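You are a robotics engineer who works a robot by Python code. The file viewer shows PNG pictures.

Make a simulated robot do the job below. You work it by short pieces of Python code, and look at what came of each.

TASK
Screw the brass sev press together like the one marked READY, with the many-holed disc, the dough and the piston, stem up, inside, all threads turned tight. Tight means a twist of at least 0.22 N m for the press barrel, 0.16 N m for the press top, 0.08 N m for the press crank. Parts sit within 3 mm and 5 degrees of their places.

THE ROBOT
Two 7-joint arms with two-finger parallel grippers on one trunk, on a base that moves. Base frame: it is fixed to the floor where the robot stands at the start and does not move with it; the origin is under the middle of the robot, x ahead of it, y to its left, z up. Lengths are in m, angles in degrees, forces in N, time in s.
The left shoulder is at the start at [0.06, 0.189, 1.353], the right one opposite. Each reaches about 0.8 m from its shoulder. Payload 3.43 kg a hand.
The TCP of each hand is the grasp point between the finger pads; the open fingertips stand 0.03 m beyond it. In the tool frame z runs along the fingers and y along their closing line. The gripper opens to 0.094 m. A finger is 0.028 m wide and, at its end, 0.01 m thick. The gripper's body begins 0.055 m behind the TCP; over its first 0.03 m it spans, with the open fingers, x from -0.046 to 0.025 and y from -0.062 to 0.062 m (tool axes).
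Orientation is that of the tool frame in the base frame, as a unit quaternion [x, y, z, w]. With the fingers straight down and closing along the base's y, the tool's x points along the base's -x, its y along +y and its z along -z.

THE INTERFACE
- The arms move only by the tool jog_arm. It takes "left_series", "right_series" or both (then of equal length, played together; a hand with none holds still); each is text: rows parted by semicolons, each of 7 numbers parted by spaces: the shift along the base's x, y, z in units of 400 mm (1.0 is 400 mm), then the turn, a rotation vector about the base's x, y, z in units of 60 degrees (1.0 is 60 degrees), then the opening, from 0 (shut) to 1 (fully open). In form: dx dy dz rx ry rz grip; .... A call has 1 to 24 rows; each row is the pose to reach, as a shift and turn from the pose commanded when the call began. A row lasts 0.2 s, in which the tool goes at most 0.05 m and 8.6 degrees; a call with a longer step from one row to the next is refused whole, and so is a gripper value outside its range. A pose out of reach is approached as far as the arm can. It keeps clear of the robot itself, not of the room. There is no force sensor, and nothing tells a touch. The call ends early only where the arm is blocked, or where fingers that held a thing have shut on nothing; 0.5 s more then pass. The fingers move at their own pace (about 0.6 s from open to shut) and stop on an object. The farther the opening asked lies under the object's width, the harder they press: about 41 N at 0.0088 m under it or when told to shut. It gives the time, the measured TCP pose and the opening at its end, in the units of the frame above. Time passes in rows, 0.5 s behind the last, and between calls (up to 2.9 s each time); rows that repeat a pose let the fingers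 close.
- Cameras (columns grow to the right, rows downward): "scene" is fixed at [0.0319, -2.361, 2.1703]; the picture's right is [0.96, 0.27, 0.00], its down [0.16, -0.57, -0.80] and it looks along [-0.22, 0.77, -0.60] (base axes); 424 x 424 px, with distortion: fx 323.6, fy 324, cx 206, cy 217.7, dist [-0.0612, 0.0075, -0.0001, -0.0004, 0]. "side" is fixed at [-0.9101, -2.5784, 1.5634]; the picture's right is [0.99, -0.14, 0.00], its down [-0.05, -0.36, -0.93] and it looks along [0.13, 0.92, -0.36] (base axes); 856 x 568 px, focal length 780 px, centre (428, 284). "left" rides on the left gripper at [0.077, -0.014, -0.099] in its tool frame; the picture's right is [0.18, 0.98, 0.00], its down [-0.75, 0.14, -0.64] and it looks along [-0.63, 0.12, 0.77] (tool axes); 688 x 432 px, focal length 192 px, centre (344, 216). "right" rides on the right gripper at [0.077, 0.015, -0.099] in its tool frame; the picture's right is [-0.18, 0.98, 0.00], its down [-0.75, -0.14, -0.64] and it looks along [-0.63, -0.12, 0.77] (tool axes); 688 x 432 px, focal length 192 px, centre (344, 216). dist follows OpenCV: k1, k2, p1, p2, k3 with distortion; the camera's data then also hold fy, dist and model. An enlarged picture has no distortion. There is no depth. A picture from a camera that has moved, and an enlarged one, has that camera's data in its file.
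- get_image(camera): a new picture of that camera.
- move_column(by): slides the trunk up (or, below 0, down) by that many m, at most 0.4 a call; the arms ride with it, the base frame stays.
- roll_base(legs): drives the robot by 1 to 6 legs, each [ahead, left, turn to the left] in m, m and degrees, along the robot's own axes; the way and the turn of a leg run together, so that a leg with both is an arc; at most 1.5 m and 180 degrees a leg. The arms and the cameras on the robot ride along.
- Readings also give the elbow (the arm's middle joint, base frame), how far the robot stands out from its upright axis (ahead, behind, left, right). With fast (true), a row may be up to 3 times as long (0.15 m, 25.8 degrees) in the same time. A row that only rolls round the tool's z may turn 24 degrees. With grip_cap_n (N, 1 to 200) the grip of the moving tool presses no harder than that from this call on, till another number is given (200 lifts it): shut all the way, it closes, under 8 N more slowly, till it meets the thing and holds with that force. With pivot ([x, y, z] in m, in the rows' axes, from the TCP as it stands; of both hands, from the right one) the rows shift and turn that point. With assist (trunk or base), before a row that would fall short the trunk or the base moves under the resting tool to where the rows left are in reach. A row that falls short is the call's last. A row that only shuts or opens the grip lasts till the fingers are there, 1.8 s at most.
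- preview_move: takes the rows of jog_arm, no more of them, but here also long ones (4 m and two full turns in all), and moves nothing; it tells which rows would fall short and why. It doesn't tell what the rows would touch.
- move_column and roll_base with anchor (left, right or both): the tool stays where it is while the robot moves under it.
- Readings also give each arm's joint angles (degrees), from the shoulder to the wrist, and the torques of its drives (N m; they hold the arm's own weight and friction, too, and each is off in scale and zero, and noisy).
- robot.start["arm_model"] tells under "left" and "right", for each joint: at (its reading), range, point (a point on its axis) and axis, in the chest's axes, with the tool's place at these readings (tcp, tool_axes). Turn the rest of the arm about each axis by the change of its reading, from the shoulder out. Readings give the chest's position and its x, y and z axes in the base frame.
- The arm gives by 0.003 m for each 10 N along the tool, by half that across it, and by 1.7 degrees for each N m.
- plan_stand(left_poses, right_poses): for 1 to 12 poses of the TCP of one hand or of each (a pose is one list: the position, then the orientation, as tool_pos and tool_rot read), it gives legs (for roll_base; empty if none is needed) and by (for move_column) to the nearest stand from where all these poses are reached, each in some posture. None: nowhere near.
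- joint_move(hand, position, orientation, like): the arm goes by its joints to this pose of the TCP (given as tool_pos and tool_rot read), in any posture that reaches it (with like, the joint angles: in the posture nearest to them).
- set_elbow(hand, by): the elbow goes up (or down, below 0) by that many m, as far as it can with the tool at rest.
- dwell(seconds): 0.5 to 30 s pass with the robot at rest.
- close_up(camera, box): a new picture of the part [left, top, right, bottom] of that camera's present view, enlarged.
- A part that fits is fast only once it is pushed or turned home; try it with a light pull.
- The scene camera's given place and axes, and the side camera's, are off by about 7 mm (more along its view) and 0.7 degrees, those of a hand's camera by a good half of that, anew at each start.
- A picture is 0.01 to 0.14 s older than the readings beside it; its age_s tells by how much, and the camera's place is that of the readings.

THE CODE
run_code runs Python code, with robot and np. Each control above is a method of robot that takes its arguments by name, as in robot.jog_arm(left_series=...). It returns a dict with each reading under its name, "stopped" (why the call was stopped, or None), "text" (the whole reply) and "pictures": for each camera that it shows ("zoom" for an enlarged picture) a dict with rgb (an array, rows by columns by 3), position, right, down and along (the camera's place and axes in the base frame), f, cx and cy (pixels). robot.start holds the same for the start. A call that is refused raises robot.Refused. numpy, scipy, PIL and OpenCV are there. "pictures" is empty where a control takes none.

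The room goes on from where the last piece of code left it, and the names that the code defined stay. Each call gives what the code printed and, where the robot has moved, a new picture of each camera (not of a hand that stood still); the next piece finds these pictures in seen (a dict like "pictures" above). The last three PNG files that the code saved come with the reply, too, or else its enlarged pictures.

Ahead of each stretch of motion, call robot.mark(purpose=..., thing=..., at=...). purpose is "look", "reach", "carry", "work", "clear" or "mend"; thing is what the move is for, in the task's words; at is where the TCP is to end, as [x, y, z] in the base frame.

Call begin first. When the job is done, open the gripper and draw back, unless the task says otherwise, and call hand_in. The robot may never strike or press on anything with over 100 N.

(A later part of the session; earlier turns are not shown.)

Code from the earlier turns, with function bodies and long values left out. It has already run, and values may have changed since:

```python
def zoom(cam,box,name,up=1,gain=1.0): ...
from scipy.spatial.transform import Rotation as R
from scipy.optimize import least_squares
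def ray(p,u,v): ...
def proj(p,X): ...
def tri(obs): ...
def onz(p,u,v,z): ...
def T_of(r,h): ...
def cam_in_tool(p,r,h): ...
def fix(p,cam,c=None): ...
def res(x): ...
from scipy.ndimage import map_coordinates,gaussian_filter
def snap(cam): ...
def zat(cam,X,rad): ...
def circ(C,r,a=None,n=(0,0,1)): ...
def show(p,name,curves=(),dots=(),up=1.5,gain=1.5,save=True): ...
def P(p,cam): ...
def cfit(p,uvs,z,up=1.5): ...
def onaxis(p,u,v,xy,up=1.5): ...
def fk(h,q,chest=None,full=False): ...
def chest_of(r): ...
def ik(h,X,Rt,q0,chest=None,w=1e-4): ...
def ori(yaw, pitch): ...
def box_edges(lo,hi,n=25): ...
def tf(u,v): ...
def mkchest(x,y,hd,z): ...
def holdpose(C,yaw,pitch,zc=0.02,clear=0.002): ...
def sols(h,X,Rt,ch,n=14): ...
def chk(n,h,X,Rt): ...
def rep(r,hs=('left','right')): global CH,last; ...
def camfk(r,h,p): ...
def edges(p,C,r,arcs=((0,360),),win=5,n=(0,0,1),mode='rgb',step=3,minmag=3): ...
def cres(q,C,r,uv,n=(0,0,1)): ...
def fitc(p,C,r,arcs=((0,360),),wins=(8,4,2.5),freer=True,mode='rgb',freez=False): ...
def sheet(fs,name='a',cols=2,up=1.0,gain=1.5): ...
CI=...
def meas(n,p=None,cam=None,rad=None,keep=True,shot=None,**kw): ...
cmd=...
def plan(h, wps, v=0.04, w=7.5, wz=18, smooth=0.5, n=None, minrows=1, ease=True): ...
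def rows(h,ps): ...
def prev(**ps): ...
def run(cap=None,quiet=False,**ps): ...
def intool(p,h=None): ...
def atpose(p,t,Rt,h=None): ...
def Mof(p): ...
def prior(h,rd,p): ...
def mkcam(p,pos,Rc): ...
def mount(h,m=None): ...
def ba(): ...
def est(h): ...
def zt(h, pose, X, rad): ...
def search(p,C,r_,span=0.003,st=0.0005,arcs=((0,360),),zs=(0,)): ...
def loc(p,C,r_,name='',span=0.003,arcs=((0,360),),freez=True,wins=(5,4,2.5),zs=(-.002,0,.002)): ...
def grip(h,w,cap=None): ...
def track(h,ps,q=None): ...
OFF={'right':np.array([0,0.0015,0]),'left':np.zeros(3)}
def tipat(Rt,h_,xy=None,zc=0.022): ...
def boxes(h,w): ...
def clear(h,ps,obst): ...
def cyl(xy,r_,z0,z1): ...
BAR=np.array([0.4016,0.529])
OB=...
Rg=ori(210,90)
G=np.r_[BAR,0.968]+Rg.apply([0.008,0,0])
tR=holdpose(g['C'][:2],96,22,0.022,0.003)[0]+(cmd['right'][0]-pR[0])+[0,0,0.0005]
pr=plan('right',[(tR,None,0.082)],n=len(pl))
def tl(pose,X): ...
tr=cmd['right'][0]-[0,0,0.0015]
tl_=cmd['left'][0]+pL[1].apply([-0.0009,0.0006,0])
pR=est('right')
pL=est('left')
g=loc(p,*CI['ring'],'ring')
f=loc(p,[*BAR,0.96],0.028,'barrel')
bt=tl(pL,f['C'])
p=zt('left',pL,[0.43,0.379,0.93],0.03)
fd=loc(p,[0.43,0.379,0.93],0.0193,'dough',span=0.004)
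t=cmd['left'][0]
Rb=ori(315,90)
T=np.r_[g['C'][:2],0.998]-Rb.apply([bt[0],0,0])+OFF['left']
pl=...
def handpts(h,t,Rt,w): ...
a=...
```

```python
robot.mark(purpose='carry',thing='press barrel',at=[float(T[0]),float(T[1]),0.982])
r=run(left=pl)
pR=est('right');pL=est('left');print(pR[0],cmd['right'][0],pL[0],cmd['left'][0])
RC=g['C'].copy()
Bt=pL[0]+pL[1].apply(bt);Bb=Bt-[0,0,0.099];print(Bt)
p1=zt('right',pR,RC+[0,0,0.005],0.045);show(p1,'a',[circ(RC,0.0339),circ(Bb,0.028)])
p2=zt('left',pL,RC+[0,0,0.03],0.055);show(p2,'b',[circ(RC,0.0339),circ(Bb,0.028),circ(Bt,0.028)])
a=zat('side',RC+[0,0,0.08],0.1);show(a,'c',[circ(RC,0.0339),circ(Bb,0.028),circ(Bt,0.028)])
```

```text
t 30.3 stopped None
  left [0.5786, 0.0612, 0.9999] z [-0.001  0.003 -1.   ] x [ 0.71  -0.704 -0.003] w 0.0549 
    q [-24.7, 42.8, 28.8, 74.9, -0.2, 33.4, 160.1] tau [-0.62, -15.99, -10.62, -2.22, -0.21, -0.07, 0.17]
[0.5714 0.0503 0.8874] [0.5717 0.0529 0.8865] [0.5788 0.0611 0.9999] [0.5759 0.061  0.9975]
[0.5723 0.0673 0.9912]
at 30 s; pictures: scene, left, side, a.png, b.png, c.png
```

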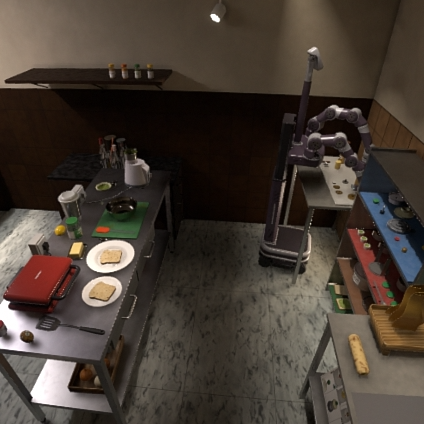

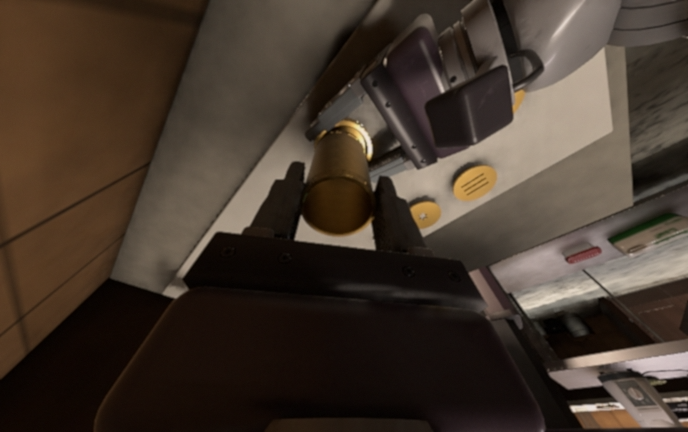

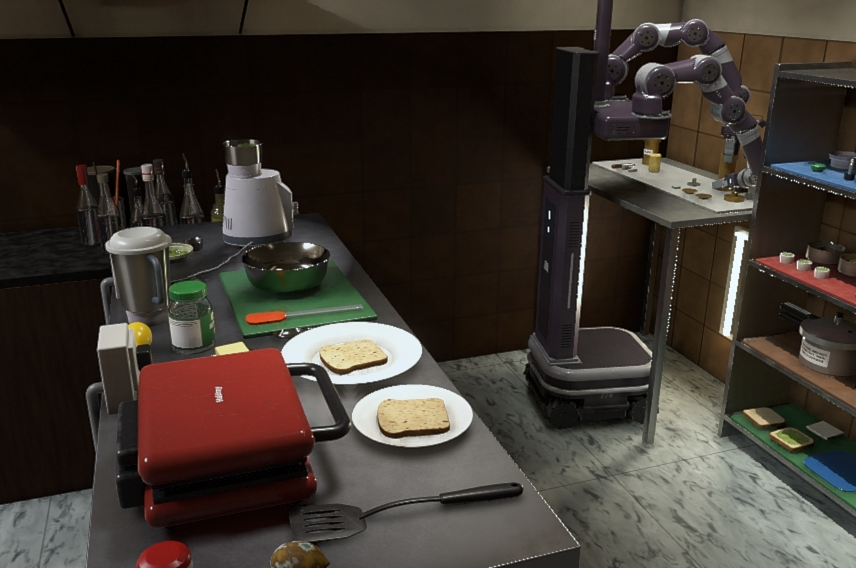

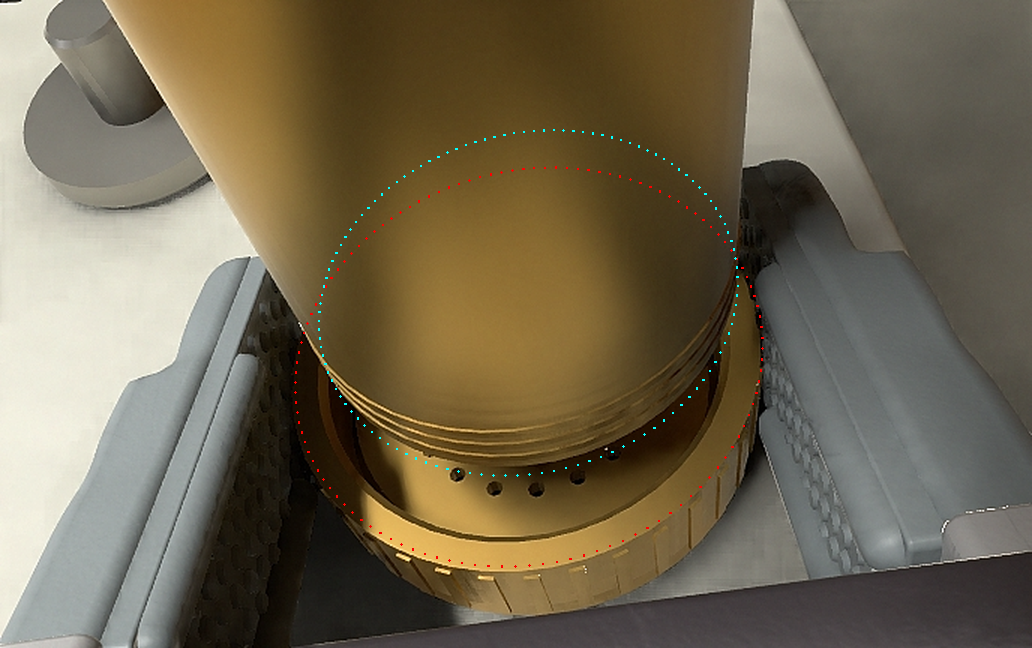

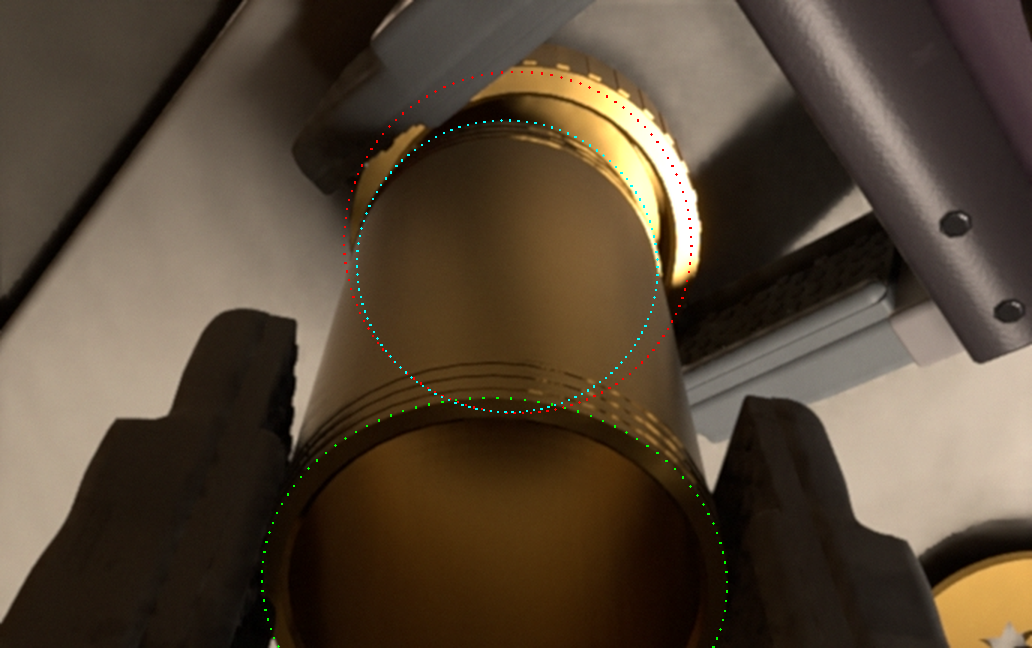

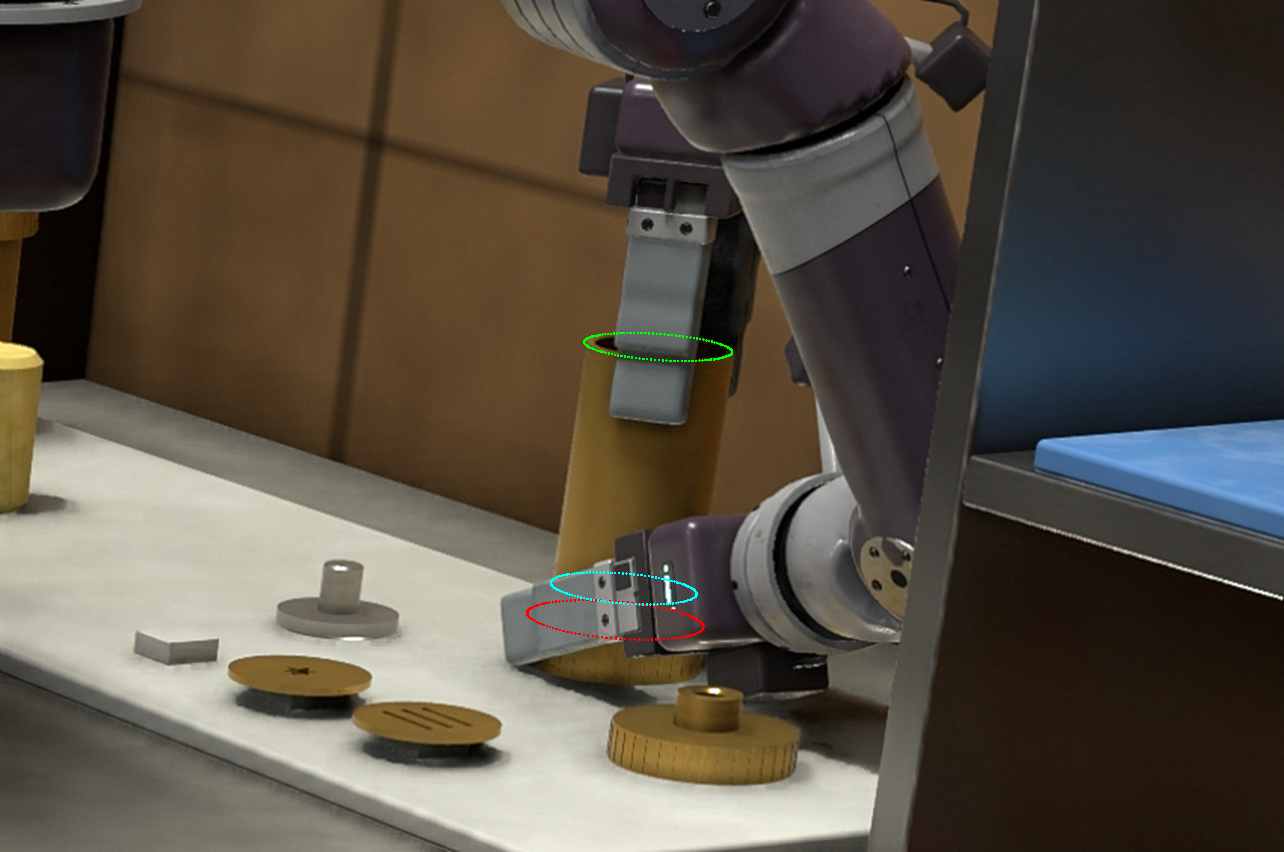

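```python
def sil(q,A,B,r_):
    ax=(B-A)/np.linalg.norm(B-A);v=q['position']-A;v=v-ax*(v@ax);d=np.linalg.norm(v);e1=v/d;e2=np.cross(ax,e1);c=r_/d;s=np.sqrt(1-c*c)
    return [np.linspace(A,B,40)+r_*(c*e1+sg*s*e2) for sg in(1,-1)]
def ledges(p,L,win=6,minmag=2.5):
    q=fix(p,p['cam']);uv=proj(q,L);t_=uv[-1]-uv[0];t_/=np.linalg.norm(t_);n_=t_[::-1]*[1,-1]
    im=gaussian_filter(p['rgb'].astype(float),(0.8,0.8,0));s=np.arange(-win,win+.01,0.25);out=[];H,W=im.shape[:2]
    for x in uv:
        if not(win+2<x[0]<W-win-2 and 3<x[1]<H-3):continue
        pr_=0
        for o in(-2,-1,0,1,2):
            xy=x+o*t_+s[:,None]*n_-0.5;pr_=pr_+np.stack([map_coordinates(im[...,c],[xy[:,1],xy[:,0]],order=1,mode='nearest') for c in range(3)],1)/5
        g_=gaussian_filter(np.linalg.norm(np.gradient(pr_,0.25,axis=0),axis=1),2);i=g_.argmax()
        if 1<i<len(s)-2 and g_[i]>minmag:out.append(x+s[i]*n_)
    return np.array(out).reshape(-1,2)
def sres(q,A,ax,r_,uv):
    d=q['along']+np.outer((uv[:,0]-q['cx'])/q['f'],q['right'])+np.outer((uv[:,1]-q['cy'])/q['f'],q['down'])
    n_=np.cross(d,ax);n_/=np.linalg.norm(n_,axis=1)[:,None]
    return (np.abs(n_@(A-q['position']))-r_)*q['f']/((A-q['position'])@q['along'])
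g1=loc(p1,RC,0.0339,'ringR',arcs=((200,350),),freez=False,span=0.002);g2=loc(p2,RC,0.0339,'ringL',arcs=((225,315),(10,45)),freez=False)
def shifted(p,d):q=dict(p);q['position']=p['position']+d;return q
def refit(p,C,r_,e):
    s=least_squares(lambda x:cres(p,C+[x[0],x[1],0],r_,e),[0,0],x_scale=1e-3);return C+[*s.x,0]
q1=shifted(p1,RC-refit(p1,RC,0.0339,g1['e']));q2=shifted(p2,RC-refit(p2,RC,0.0339,g2['e']));print(q1['position']-p1['position'],q2['position']-p2['position'])
x=np.r_[Bb+[0.0005,0.0015,0],0,0]
for win in(9,4):
    ax=np.array([x[3],x[4],1]);A=x[:3]
    E1=edges(q1,A,0.028,((215,335),),win if win<5 else 5);S1=np.vstack([ledges(q1,L,win) for L in sil(q1,A+ax*0.008,A+ax*0.06,0.028)])
    S2=np.vstack([ledges(q2,L,win) for L in sil(q2,A+ax*0.015,A+ax*0.07,0.028)]);E2=edges(q2,A+ax*0.099,0.0252,win=win)
    s=least_squares(lambda x:np.r_[cres(q1,x[:3],0.028,E1,[x[3],x[4],1]),sres(q1,x[:3],np.r_[x[3:],1],0.028,S1),sres(q2,x[:3],np.r_[x[3:],1],0.028,S2),cres(q2,x[:3]+np.r_[x[3:],1]*0.099,0.0252,E2)],x,loss='cauchy',x_scale=1e-3);x=s.x;print(x,x[:3]-RC,np.median(np.abs(s.fun)))
ax=np.r_[x[3:],1]
show(q1,'a',[circ(RC,0.0339),circ(x[:3],0.028),*sil(q1,x[:3],x[:3]+ax*.099,.028)],np.vstack([E1,S1]))
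show(q2,'b',[circ(RC,0.0339),circ(x[:3],0.028),*sil(q2,x[:3],x[:3]+ax*.099,.028)],np.vstack([E2,S2,g2['e']]))
```

```text
ringR [0.5697 0.0659 0.8794] 0.034 (44, 46) 0.26
ringL [0.5698 0.065  0.8794] 0.0341 (30, 33) 0.34
[0.0004 0.0007 0.    ] [0.0002 0.0017 0.    ]
[ 0.5726  0.0694  0.892  -0.0003 -0.0085] [0.0024 0.0029 0.0126] 0.33634921887281755
[ 0.5726  0.0694  0.8921 -0.0001 -0.009 ] [0.0024 0.0029 0.0127] 0.2959033230166853
at 30 s; pictures: a.png, b.png
```

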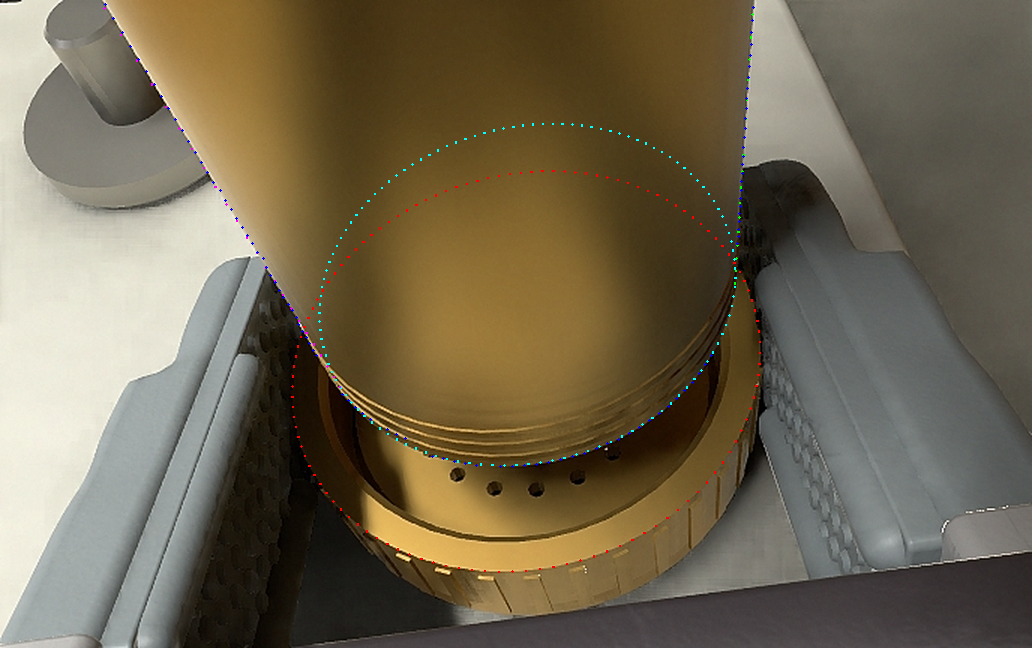

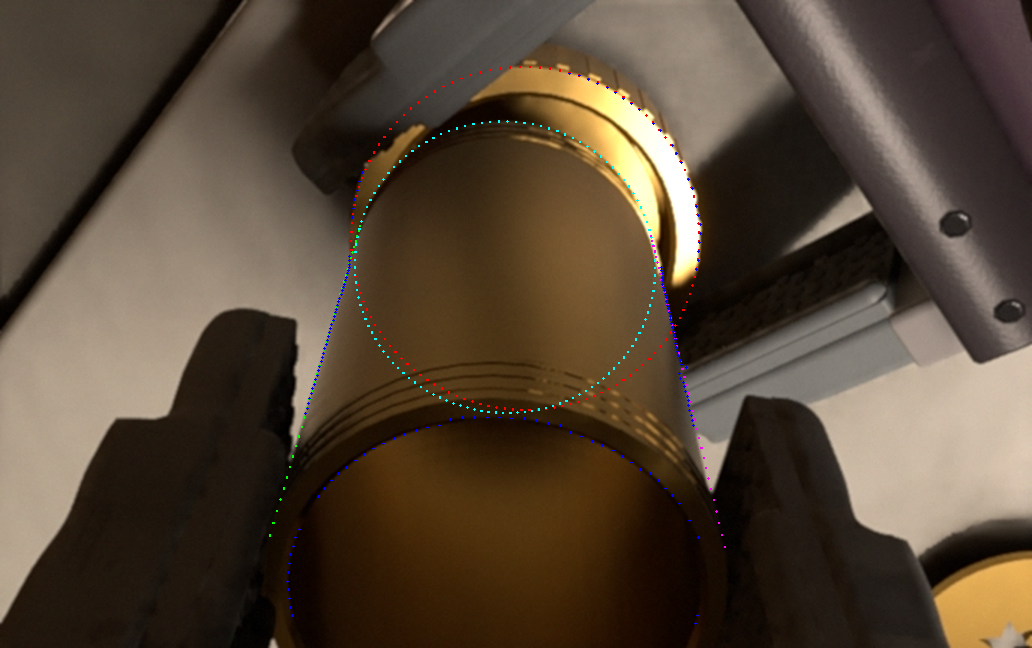

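```python
def mbar(x0,left=True,arcsL=((225,315),(10,45)),bottom=True):
    pR=est('right');pL=est('left')
    p1=zt('right',pR,RC+[0,0,0.005],0.045);p2=zt('left',pL,RC+[0,0,0.03],0.055)
    g1=loc(p1,RC,0.0339,'ringR',arcs=((200,350),),freez=False,span=0.002);g2=loc(p2,RC,0.0339,'ringL',arcs=arcsL,freez=False)
    q1=shifted(p1,RC-refit(p1,RC,0.0339,g1['e']));q2=shifted(p2,RC-refit(p2,RC,0.0339,g2['e']));x=np.array(x0,float)
    for win in(7,4):
        ax=np.array([x[3],x[4],1]);A=x[:3]
        E1=edges(q1,A,0.028,((215,335),),3);S1=np.vstack([ledges(q1,L,win) for L in sil(q1,A+ax*0.015,A+ax*0.07,0.028)])
        S2=np.vstack([ledges(q2,L,win) for L in sil(q2,A+ax*0.025,A+ax*0.07,0.028)]);E2=edges(q2,A+ax*0.099,0.0252,win=win)
        s=least_squares(lambda x:np.r_[cres(q1,x[:3],0.028,E1,[x[3],x[4],1])*bottom,sres(q1,x[:3],np.r_[x[3:],1],0.028,S1),sres(q2,x[:3],np.r_[x[3:],1],0.028,S2),cres(q2,x[:3]+np.r_[x[3:],1]*0.099,0.0252,E2)],x,loss='cauchy',x_scale=1e-3);x=s.x
    print('barrel',x,x[:3]-RC,np.median(np.abs(s.fun)),pL[0],cmd['left'][0]);ax=np.r_[x[3:],1]
    show(q1,'a',[circ(RC,0.0339),*sil(q1,x[:3],x[:3]+ax*.099,.028)],S1)
    show(q2,'b',[circ(RC,0.0339),*sil(q2,x[:3],x[:3]+ax*.099,.028)],np.vstack([E2,S2,g2['e']]));return x
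t,Rt,_=cmd['left'];Rn=R.from_euler('x',-0.4,degrees=True)*Rt
r=run(left=plan('left',[(t+[-0.0022,-0.0021,-0.005],Rn,None),(t+[-0.0022,-0.0021,-0.0112],Rn,None)],v=0.005))
x=mbar(np.r_[RC+[0,0,0.001],0,0],bottom=False)
```

```text
t 31.4 stopped None
  left [0.5758, 0.0587, 0.9875] z [ 0.001 -0.007 -1.   ] x [ 0.708 -0.706  0.006] w 0.0549 
    q [-25.1, 43.9, 29.5, 74.7, 0.5, 31.6, 159.7] tau [-0.39, -15.35, -10.83, -2.4, -0.16, 0.01, 0.11]
ringR [0.5698 0.066  0.8794] 0.034 (43, 44) 0.29
ringL [0.57   0.0647 0.8794] 0.0341 (26, 31) 0.29
barrel [0.5691 0.0656 0.8805 0.0036 0.0069] [-0.0011 -0.0009  0.0011] 0.2511495159426006 [0.5754 0.0581 0.988 ] [0.5737 0.0589 0.9863]
at 31 s; pictures: scene, left, side, a.png, b.png
```

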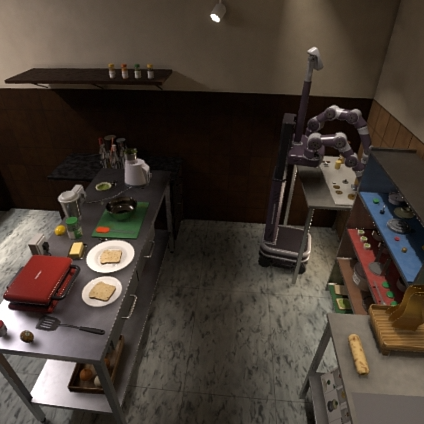

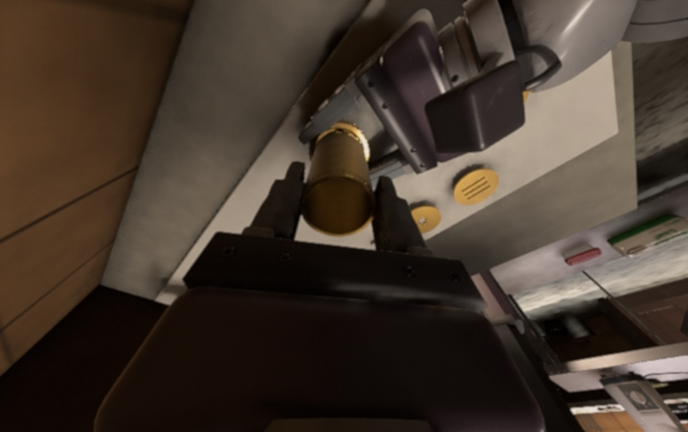

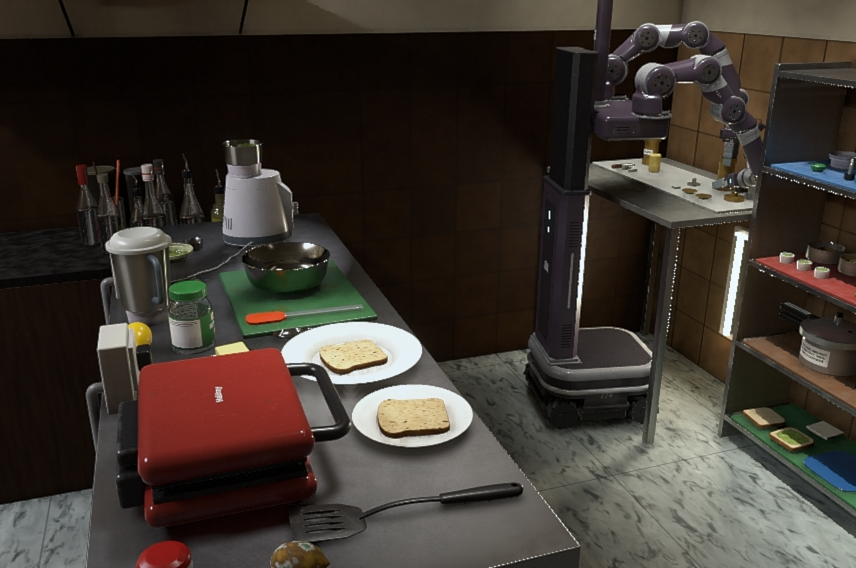

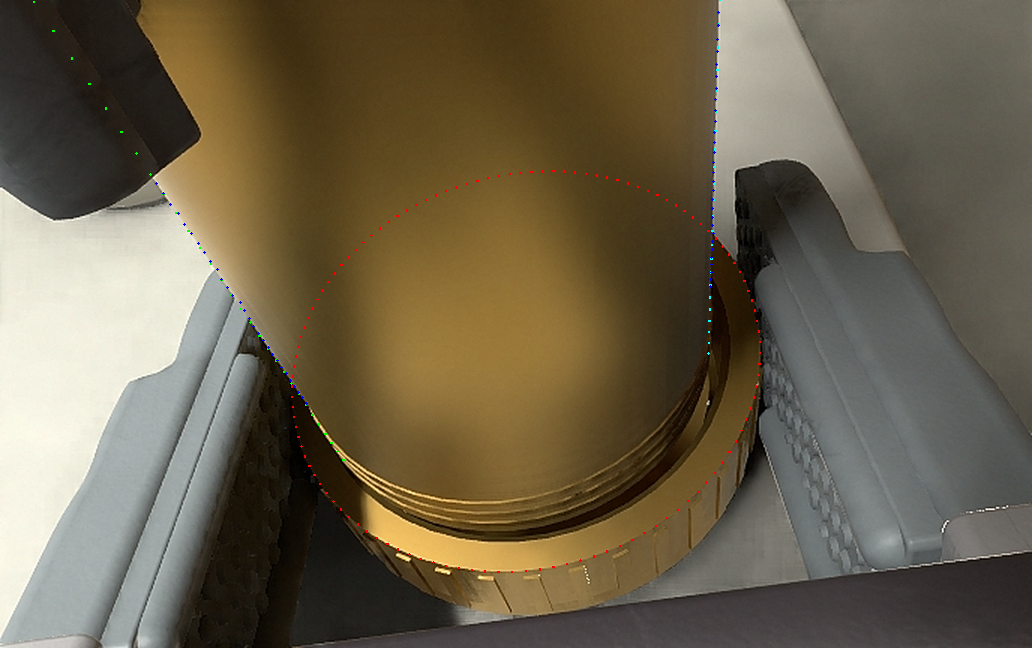

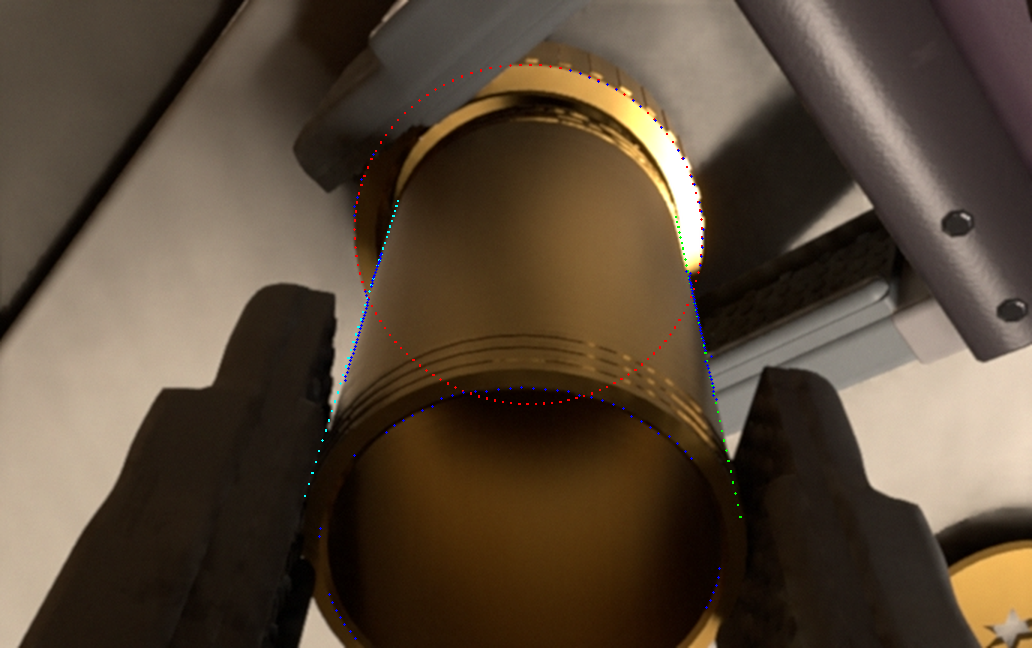

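```python
t,Rt,_=cmd['left'];Rn=ori(315,90)
r=run(left=plan('left',[(t+[0.0008,0.0000,-0.001],Rn,None),(t+[0.0008,0.0000,-0.0065],Rn,None)],v=0.003,smooth=0.2))
x=mbar(np.r_[RC+[0,0,r['left_tool_pos'][2]-0.9865],0,0],bottom=False)
```

```text
t 32.3 stopped None
  left [0.5768, 0.0583, 0.9816] z [-0.001  0.003 -1.   ] x [ 0.708 -0.706 -0.003] w 0.0549 
    q [-25.2, 45.1, 29.4, 73.8, -0.2, 31.7, 160.5] tau [0.21, -15.25, -9.93, -2.13, -0.12, -0.18, 0.08]
ringR [0.5697 0.0658 0.8794] 0.034 (39, 42) 0.3
ringL [0.5698 0.0646 0.8794] 0.0342 (29, 32) 0.35
barrel [ 0.5703  0.0669  0.8749 -0.0021 -0.0118] [ 0.0001  0.0004 -0.0045] 0.24817793882783407 [0.5762 0.0581 0.9821] [0.5745 0.0589 0.9798]
at 32 s; pictures: scene, left, side, a.png, b.png
```

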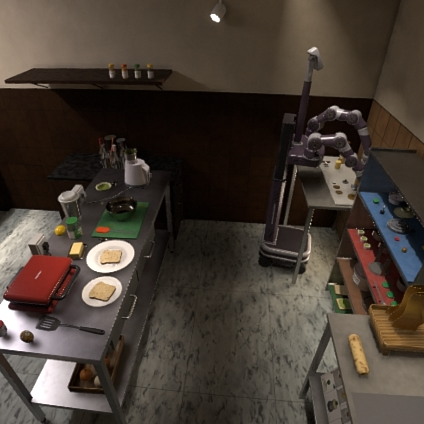

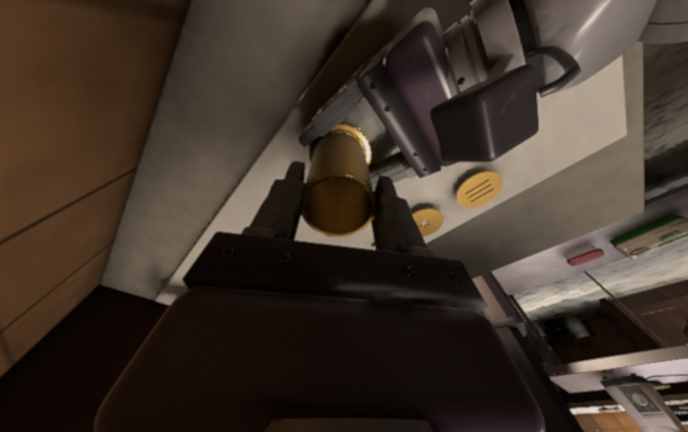

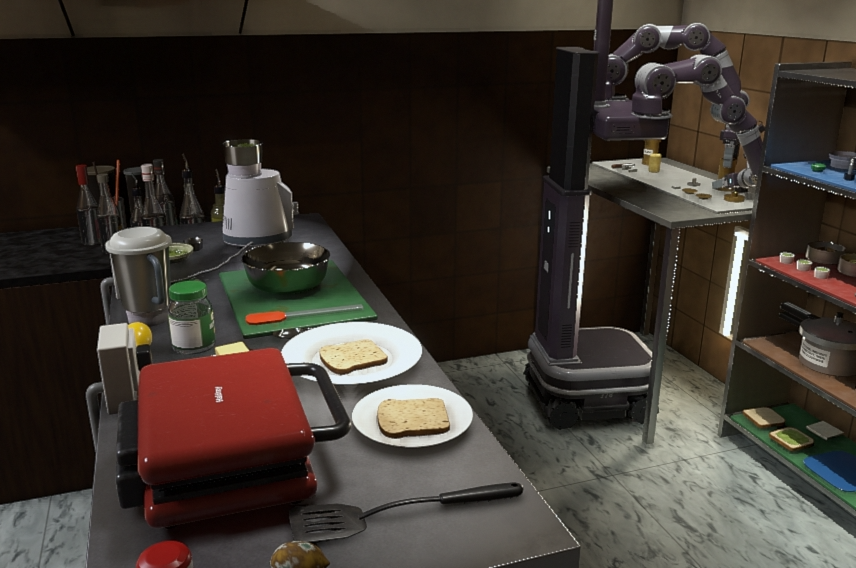

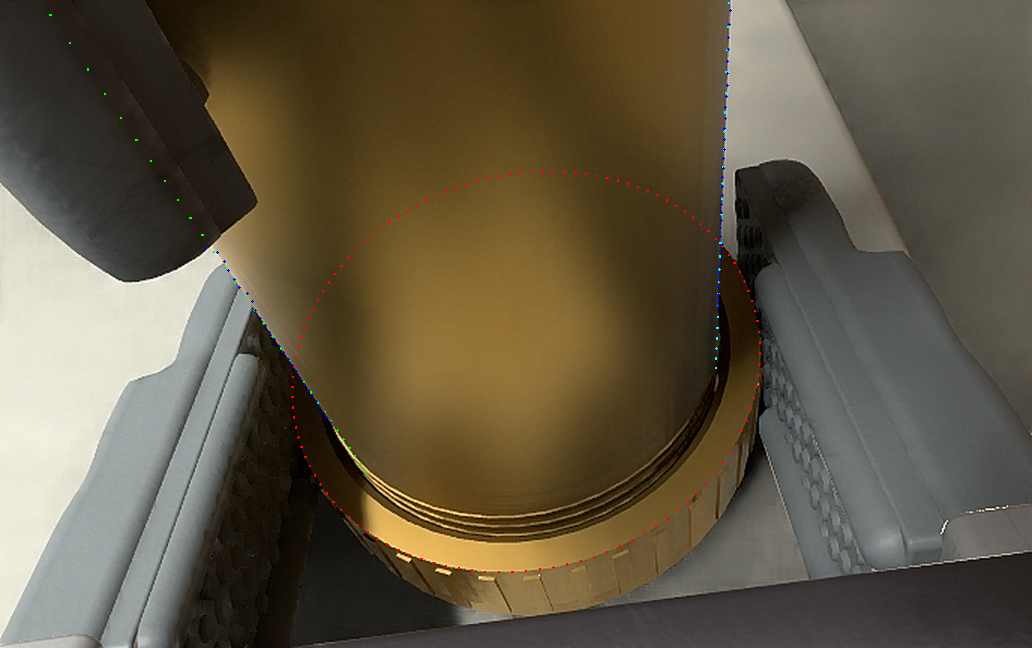

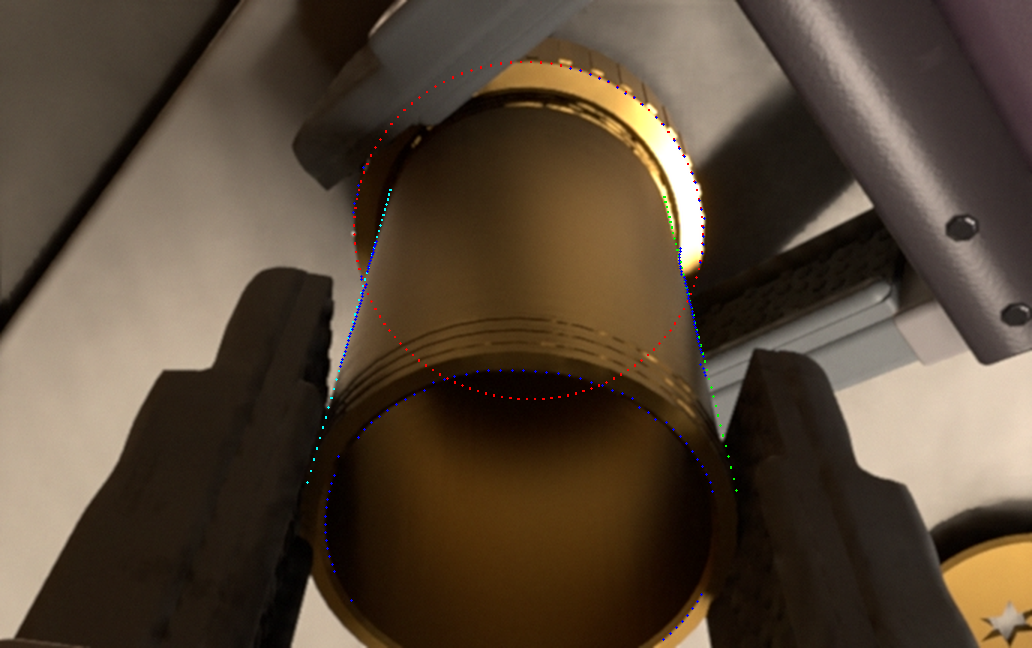

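```python
def heading(Rt):v=Rt.apply([1,0,0]);return np.degrees(np.arctan2(v[1],v[0]))
def handpts(h,t,Rt,w):
    B=boxes(h,w);mp,mR=mount(h)
    return t+Rt.apply(np.vstack([box_edges(lo,hi,10) for n_,(lo,hi) in B.items() if n_!='cam']+[mp+mR.apply(box_edges([-.014,-.014,-.027],[.014,.014,0],10))]))
def screw(h,axis_xy,off,ang,dz,step=16,w=None,z0=None):
    t,Rt,g_=cmd[h];g_=g_ if w is None else w;z0=t[2] if z0 is None else z0
    n=int(np.ceil(abs(ang)/step+(1 if abs(ang)>2*step else 0)));st=np.ones(n)
    if abs(ang)>2*step:st[0]=st[-1]=0.5
    out=[]
    for s in np.cumsum(st)/st.sum():
        Rn=R.from_euler('z',ang*s,degrees=True)*Rt;out.append([np.r_[axis_xy,z0+dz*s]-Rn.apply([*off,0]),Rn,g_])
    return out
AX=np.array([0.5683,0.0657]);pR=est('right')
OBR={'rhand':(handpts('right',*pR,0.068),0)}
ps=screw('left',AX,bt[:2],-320,-0.003,z0=0.978)
print(clear('left',[[a,b,0.056] for a,b,c in ps],OBR),clear('left',[[np.r_[AX,0.974],b,0.068] for a,b,c in ps],OBR))
def rows_unwrapped(h,ps):
    p0,R0,_=cmd[h];out=[];acc=0;Rp=R0
    for p,Rt,g_ in ps:
        acc+=np.degrees((Rt*Rp.inv()).as_rotvec()[2]);Rp=Rt
        out.append(' '.join('%.6f'%x for x in np.r_[(p-p0)/0.4,0,0,acc/60,np.clip(g_/0.094,0,1)]))
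    return '; '.join(out)
print(robot.preview_move(left_series=rows_unwrapped('left',ps))['text'])
```

```text
{'rhand': (0.0164, 'F-', 6)} {'rhand': (0.0144, 'F+', 20)}
every row is in reach
at 32 s; pictures: scene, side
```

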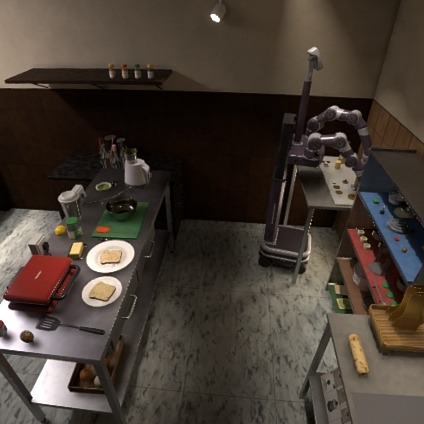

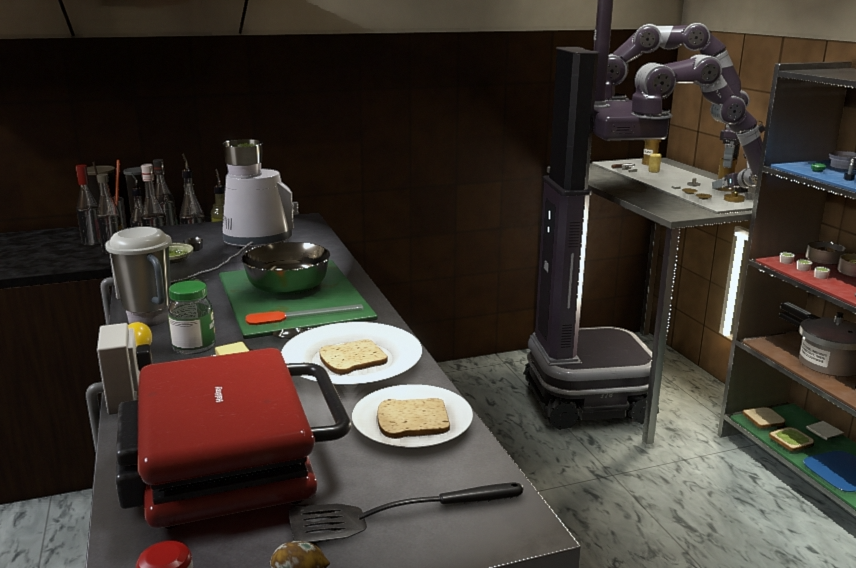

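```python
pR0=(pR[0]+[0.0004,0.0007,0],pR[1])
def rimz(z,name='a'):
    snap('right');p=zt('right',pR0,[*RC[:2],z],0.032)
    best=None
    for dz in np.arange(-0.004,0.0041,0.001):
        e=edges(p,np.r_[RC[:2],z+dz],0.028,((200,340),),5)
        if best is None or len(e)>best[0]:best=(len(e),dz)
    show(p,name,[circ([*RC[:2],z],0.028),circ([*RC[:2],z],0.025)],gain=2);return p
def foot(name='b'):
    p=robot.close_up(camera='right',box=[295,180,410,252])['pictures']['zoom'];p=atpose(p,*pR0,h='right');show(p,name,gain=1.5);return p
F0=foot('b0');T0=rimz(0.974,'a0')
def turn(h,ps,cap=None):
    kw={h+'_series':rows_unwrapped(h,ps)}
    if cap is not None:kw['grip_cap_n']=cap
    r=robot.jog_arm(**kw);rep(r,(h,))
    if r['stopped']:print(r['text'])
    else:cmd[h]=list(ps[-1])
    o='right' if h=='left' else 'left'
    print('  cmd',cmd[h][0],round(heading(cmd[h][1]),2),'heading',round(heading(R.from_quat(r[h+'_tool_rot'])),2),'other',r[o+'_tool_pos'],r[o+'_joint torques']);return r
robot.mark(purpose='work',thing='press barrel',at=[0.570,0.066,0.976])
ps=screw('left',AX,bt[:2],-160,-0.0013,z0=0.978,step=14)
ps=[[np.r_[AX,0.978]-cmd['left'][1].apply([*bt[:2],0]),cmd['left'][1],0]]+ps
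try:r=turn('left',ps,cap=12)
except robot.Refused as e:
    print(e);ps=[ps[0]]+screw('left',AX,bt[:2],-160,-0.0013,z0=0.978,step=8.5);r=turn('left',ps,cap=12)
F1=foot('b');T1=rimz(0.974,'a')
```

```text
row 3 steps farther than a row can; nothing moved
t 37.1 stopped None
  left [0.5634, 0.0684, 0.9801] z [ 0.002 -0.002 -1.   ] x [-0.907  0.422 -0.002] w 0.0552 
    q [-24.7, 42.3, 31.7, 77.3, 0.2, 28.4, -0.4] tau [-0.05, -12.2, -7.49, -0.41, -0.25, 0.36, 0.04]
  cmd [0.5601 0.0692 0.9767] 155.0 heading 155.04 other [0.5716, 0.0515, 0.8867] [1.29, -16.66, -6.43, -3.2, 0.84, -1.22, 0.09]
at 37 s; pictures: scene, left, side, a0.png, b.png, a.png
```

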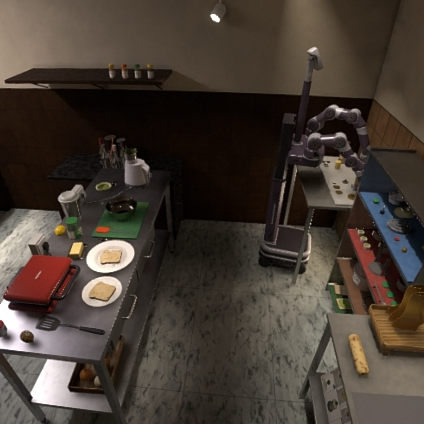

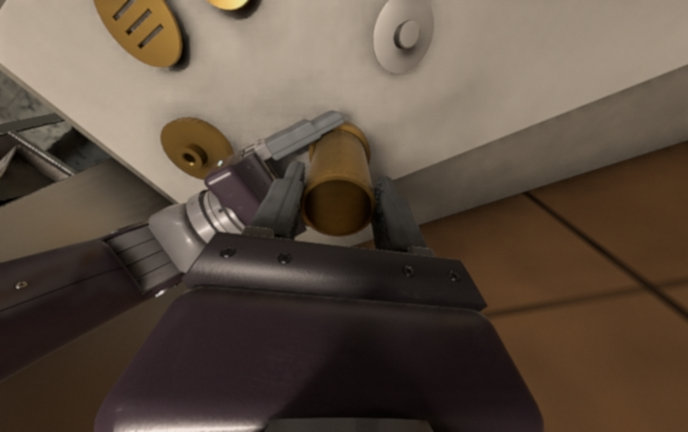

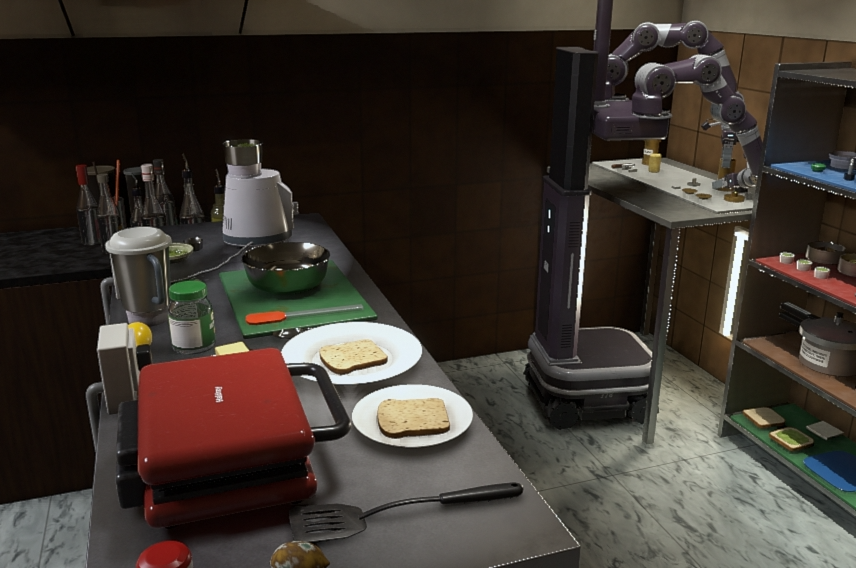

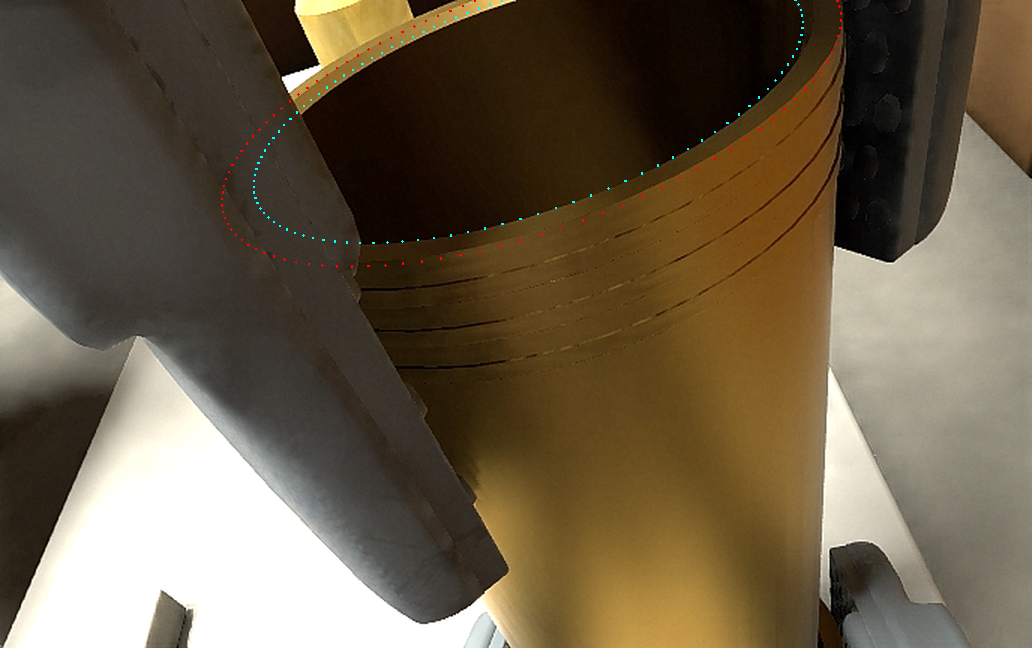

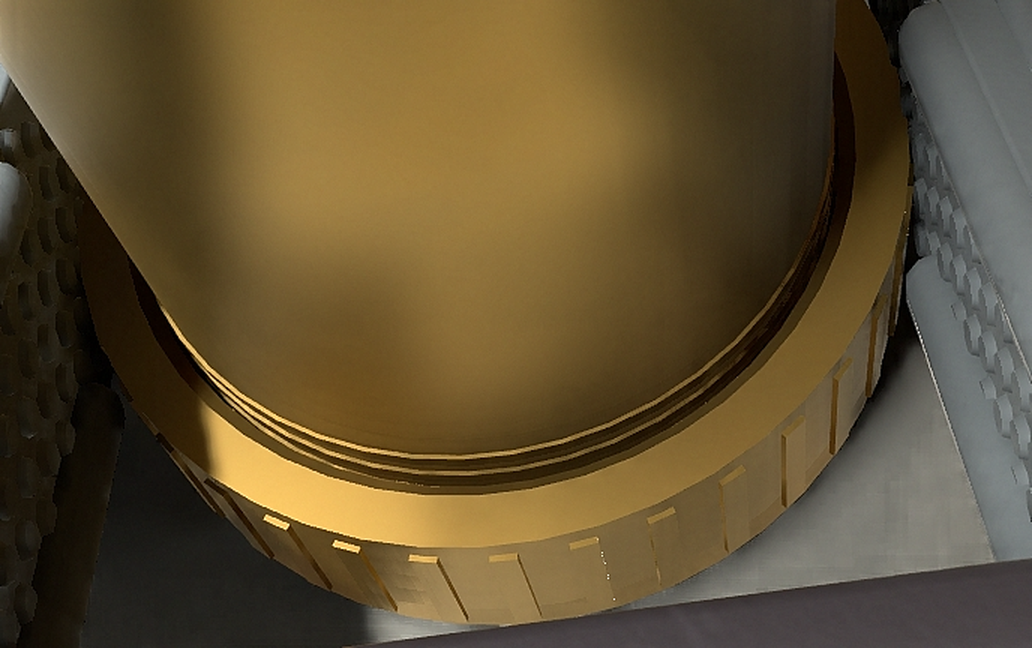

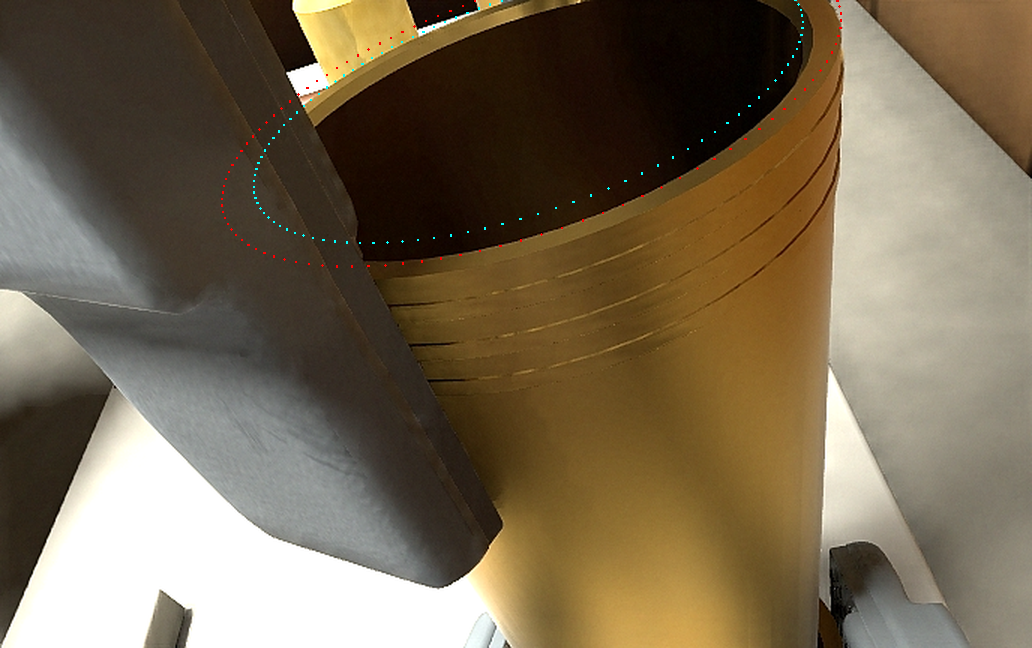

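```python
def rimfit(p,z):
    return loc(p,[*RC[:2],z],0.025,'rim',span=0.0015,zs=np.arange(-.002,.0021,.0005),arcs=((-110,130),))
rimfit(T0,0.974);rimfit(T1,0.9727)
ps=screw('left',AX+[0.0004,0],bt[:2],-162,-0.0011,step=8.5)
r=turn('left',ps)
T2=rimz(0.9714,'a');rimfit(T2,0.9714);F2=foot('b')
pL=est('left');p=zt('left',pL,pL[0]+pL[1].apply(bt),0.04);f=loc(p,pL[0]+pL[1].apply(bt),0.025,'barrel');print(tl(pL,f['C']))
```

```text
rim [0.5703 0.0679 0.9734] 0.025 (37, 43) 0.44
rim [0.5702 0.0688 0.9719] 0.025 (41, 52) 0.44
t 41.5 stopped None
  left [0.5779, 0.0634, 0.9788] z [ 0.  0. -1.] x [ 0.993 -0.12   0.   ] w 0.0552 
    q [-24.4, 45.2, 29.7, 73.7, 0.0, 31.1, -162.4] tau [0.24, -13.51, -7.5, 0.01, -0.28, 0.56, 0.02]
  cmd [0.5776 0.0649 0.9756] -7.0 heading -6.88 other [0.5714, 0.0515, 0.8866] [1.93, -17.95, -6.56, -3.22, 0.78, -0.66, 0.14]
rim [0.5708 0.0653 0.9722] 0.025 (23, 24) 0.13
barrel [0.5713 0.0644 0.9742] 0.025 (82, 84) 0.26
[-0.0067 -0.0001  0.0053]
at 42 s; pictures: scene, left, side, a.png, b.png
```

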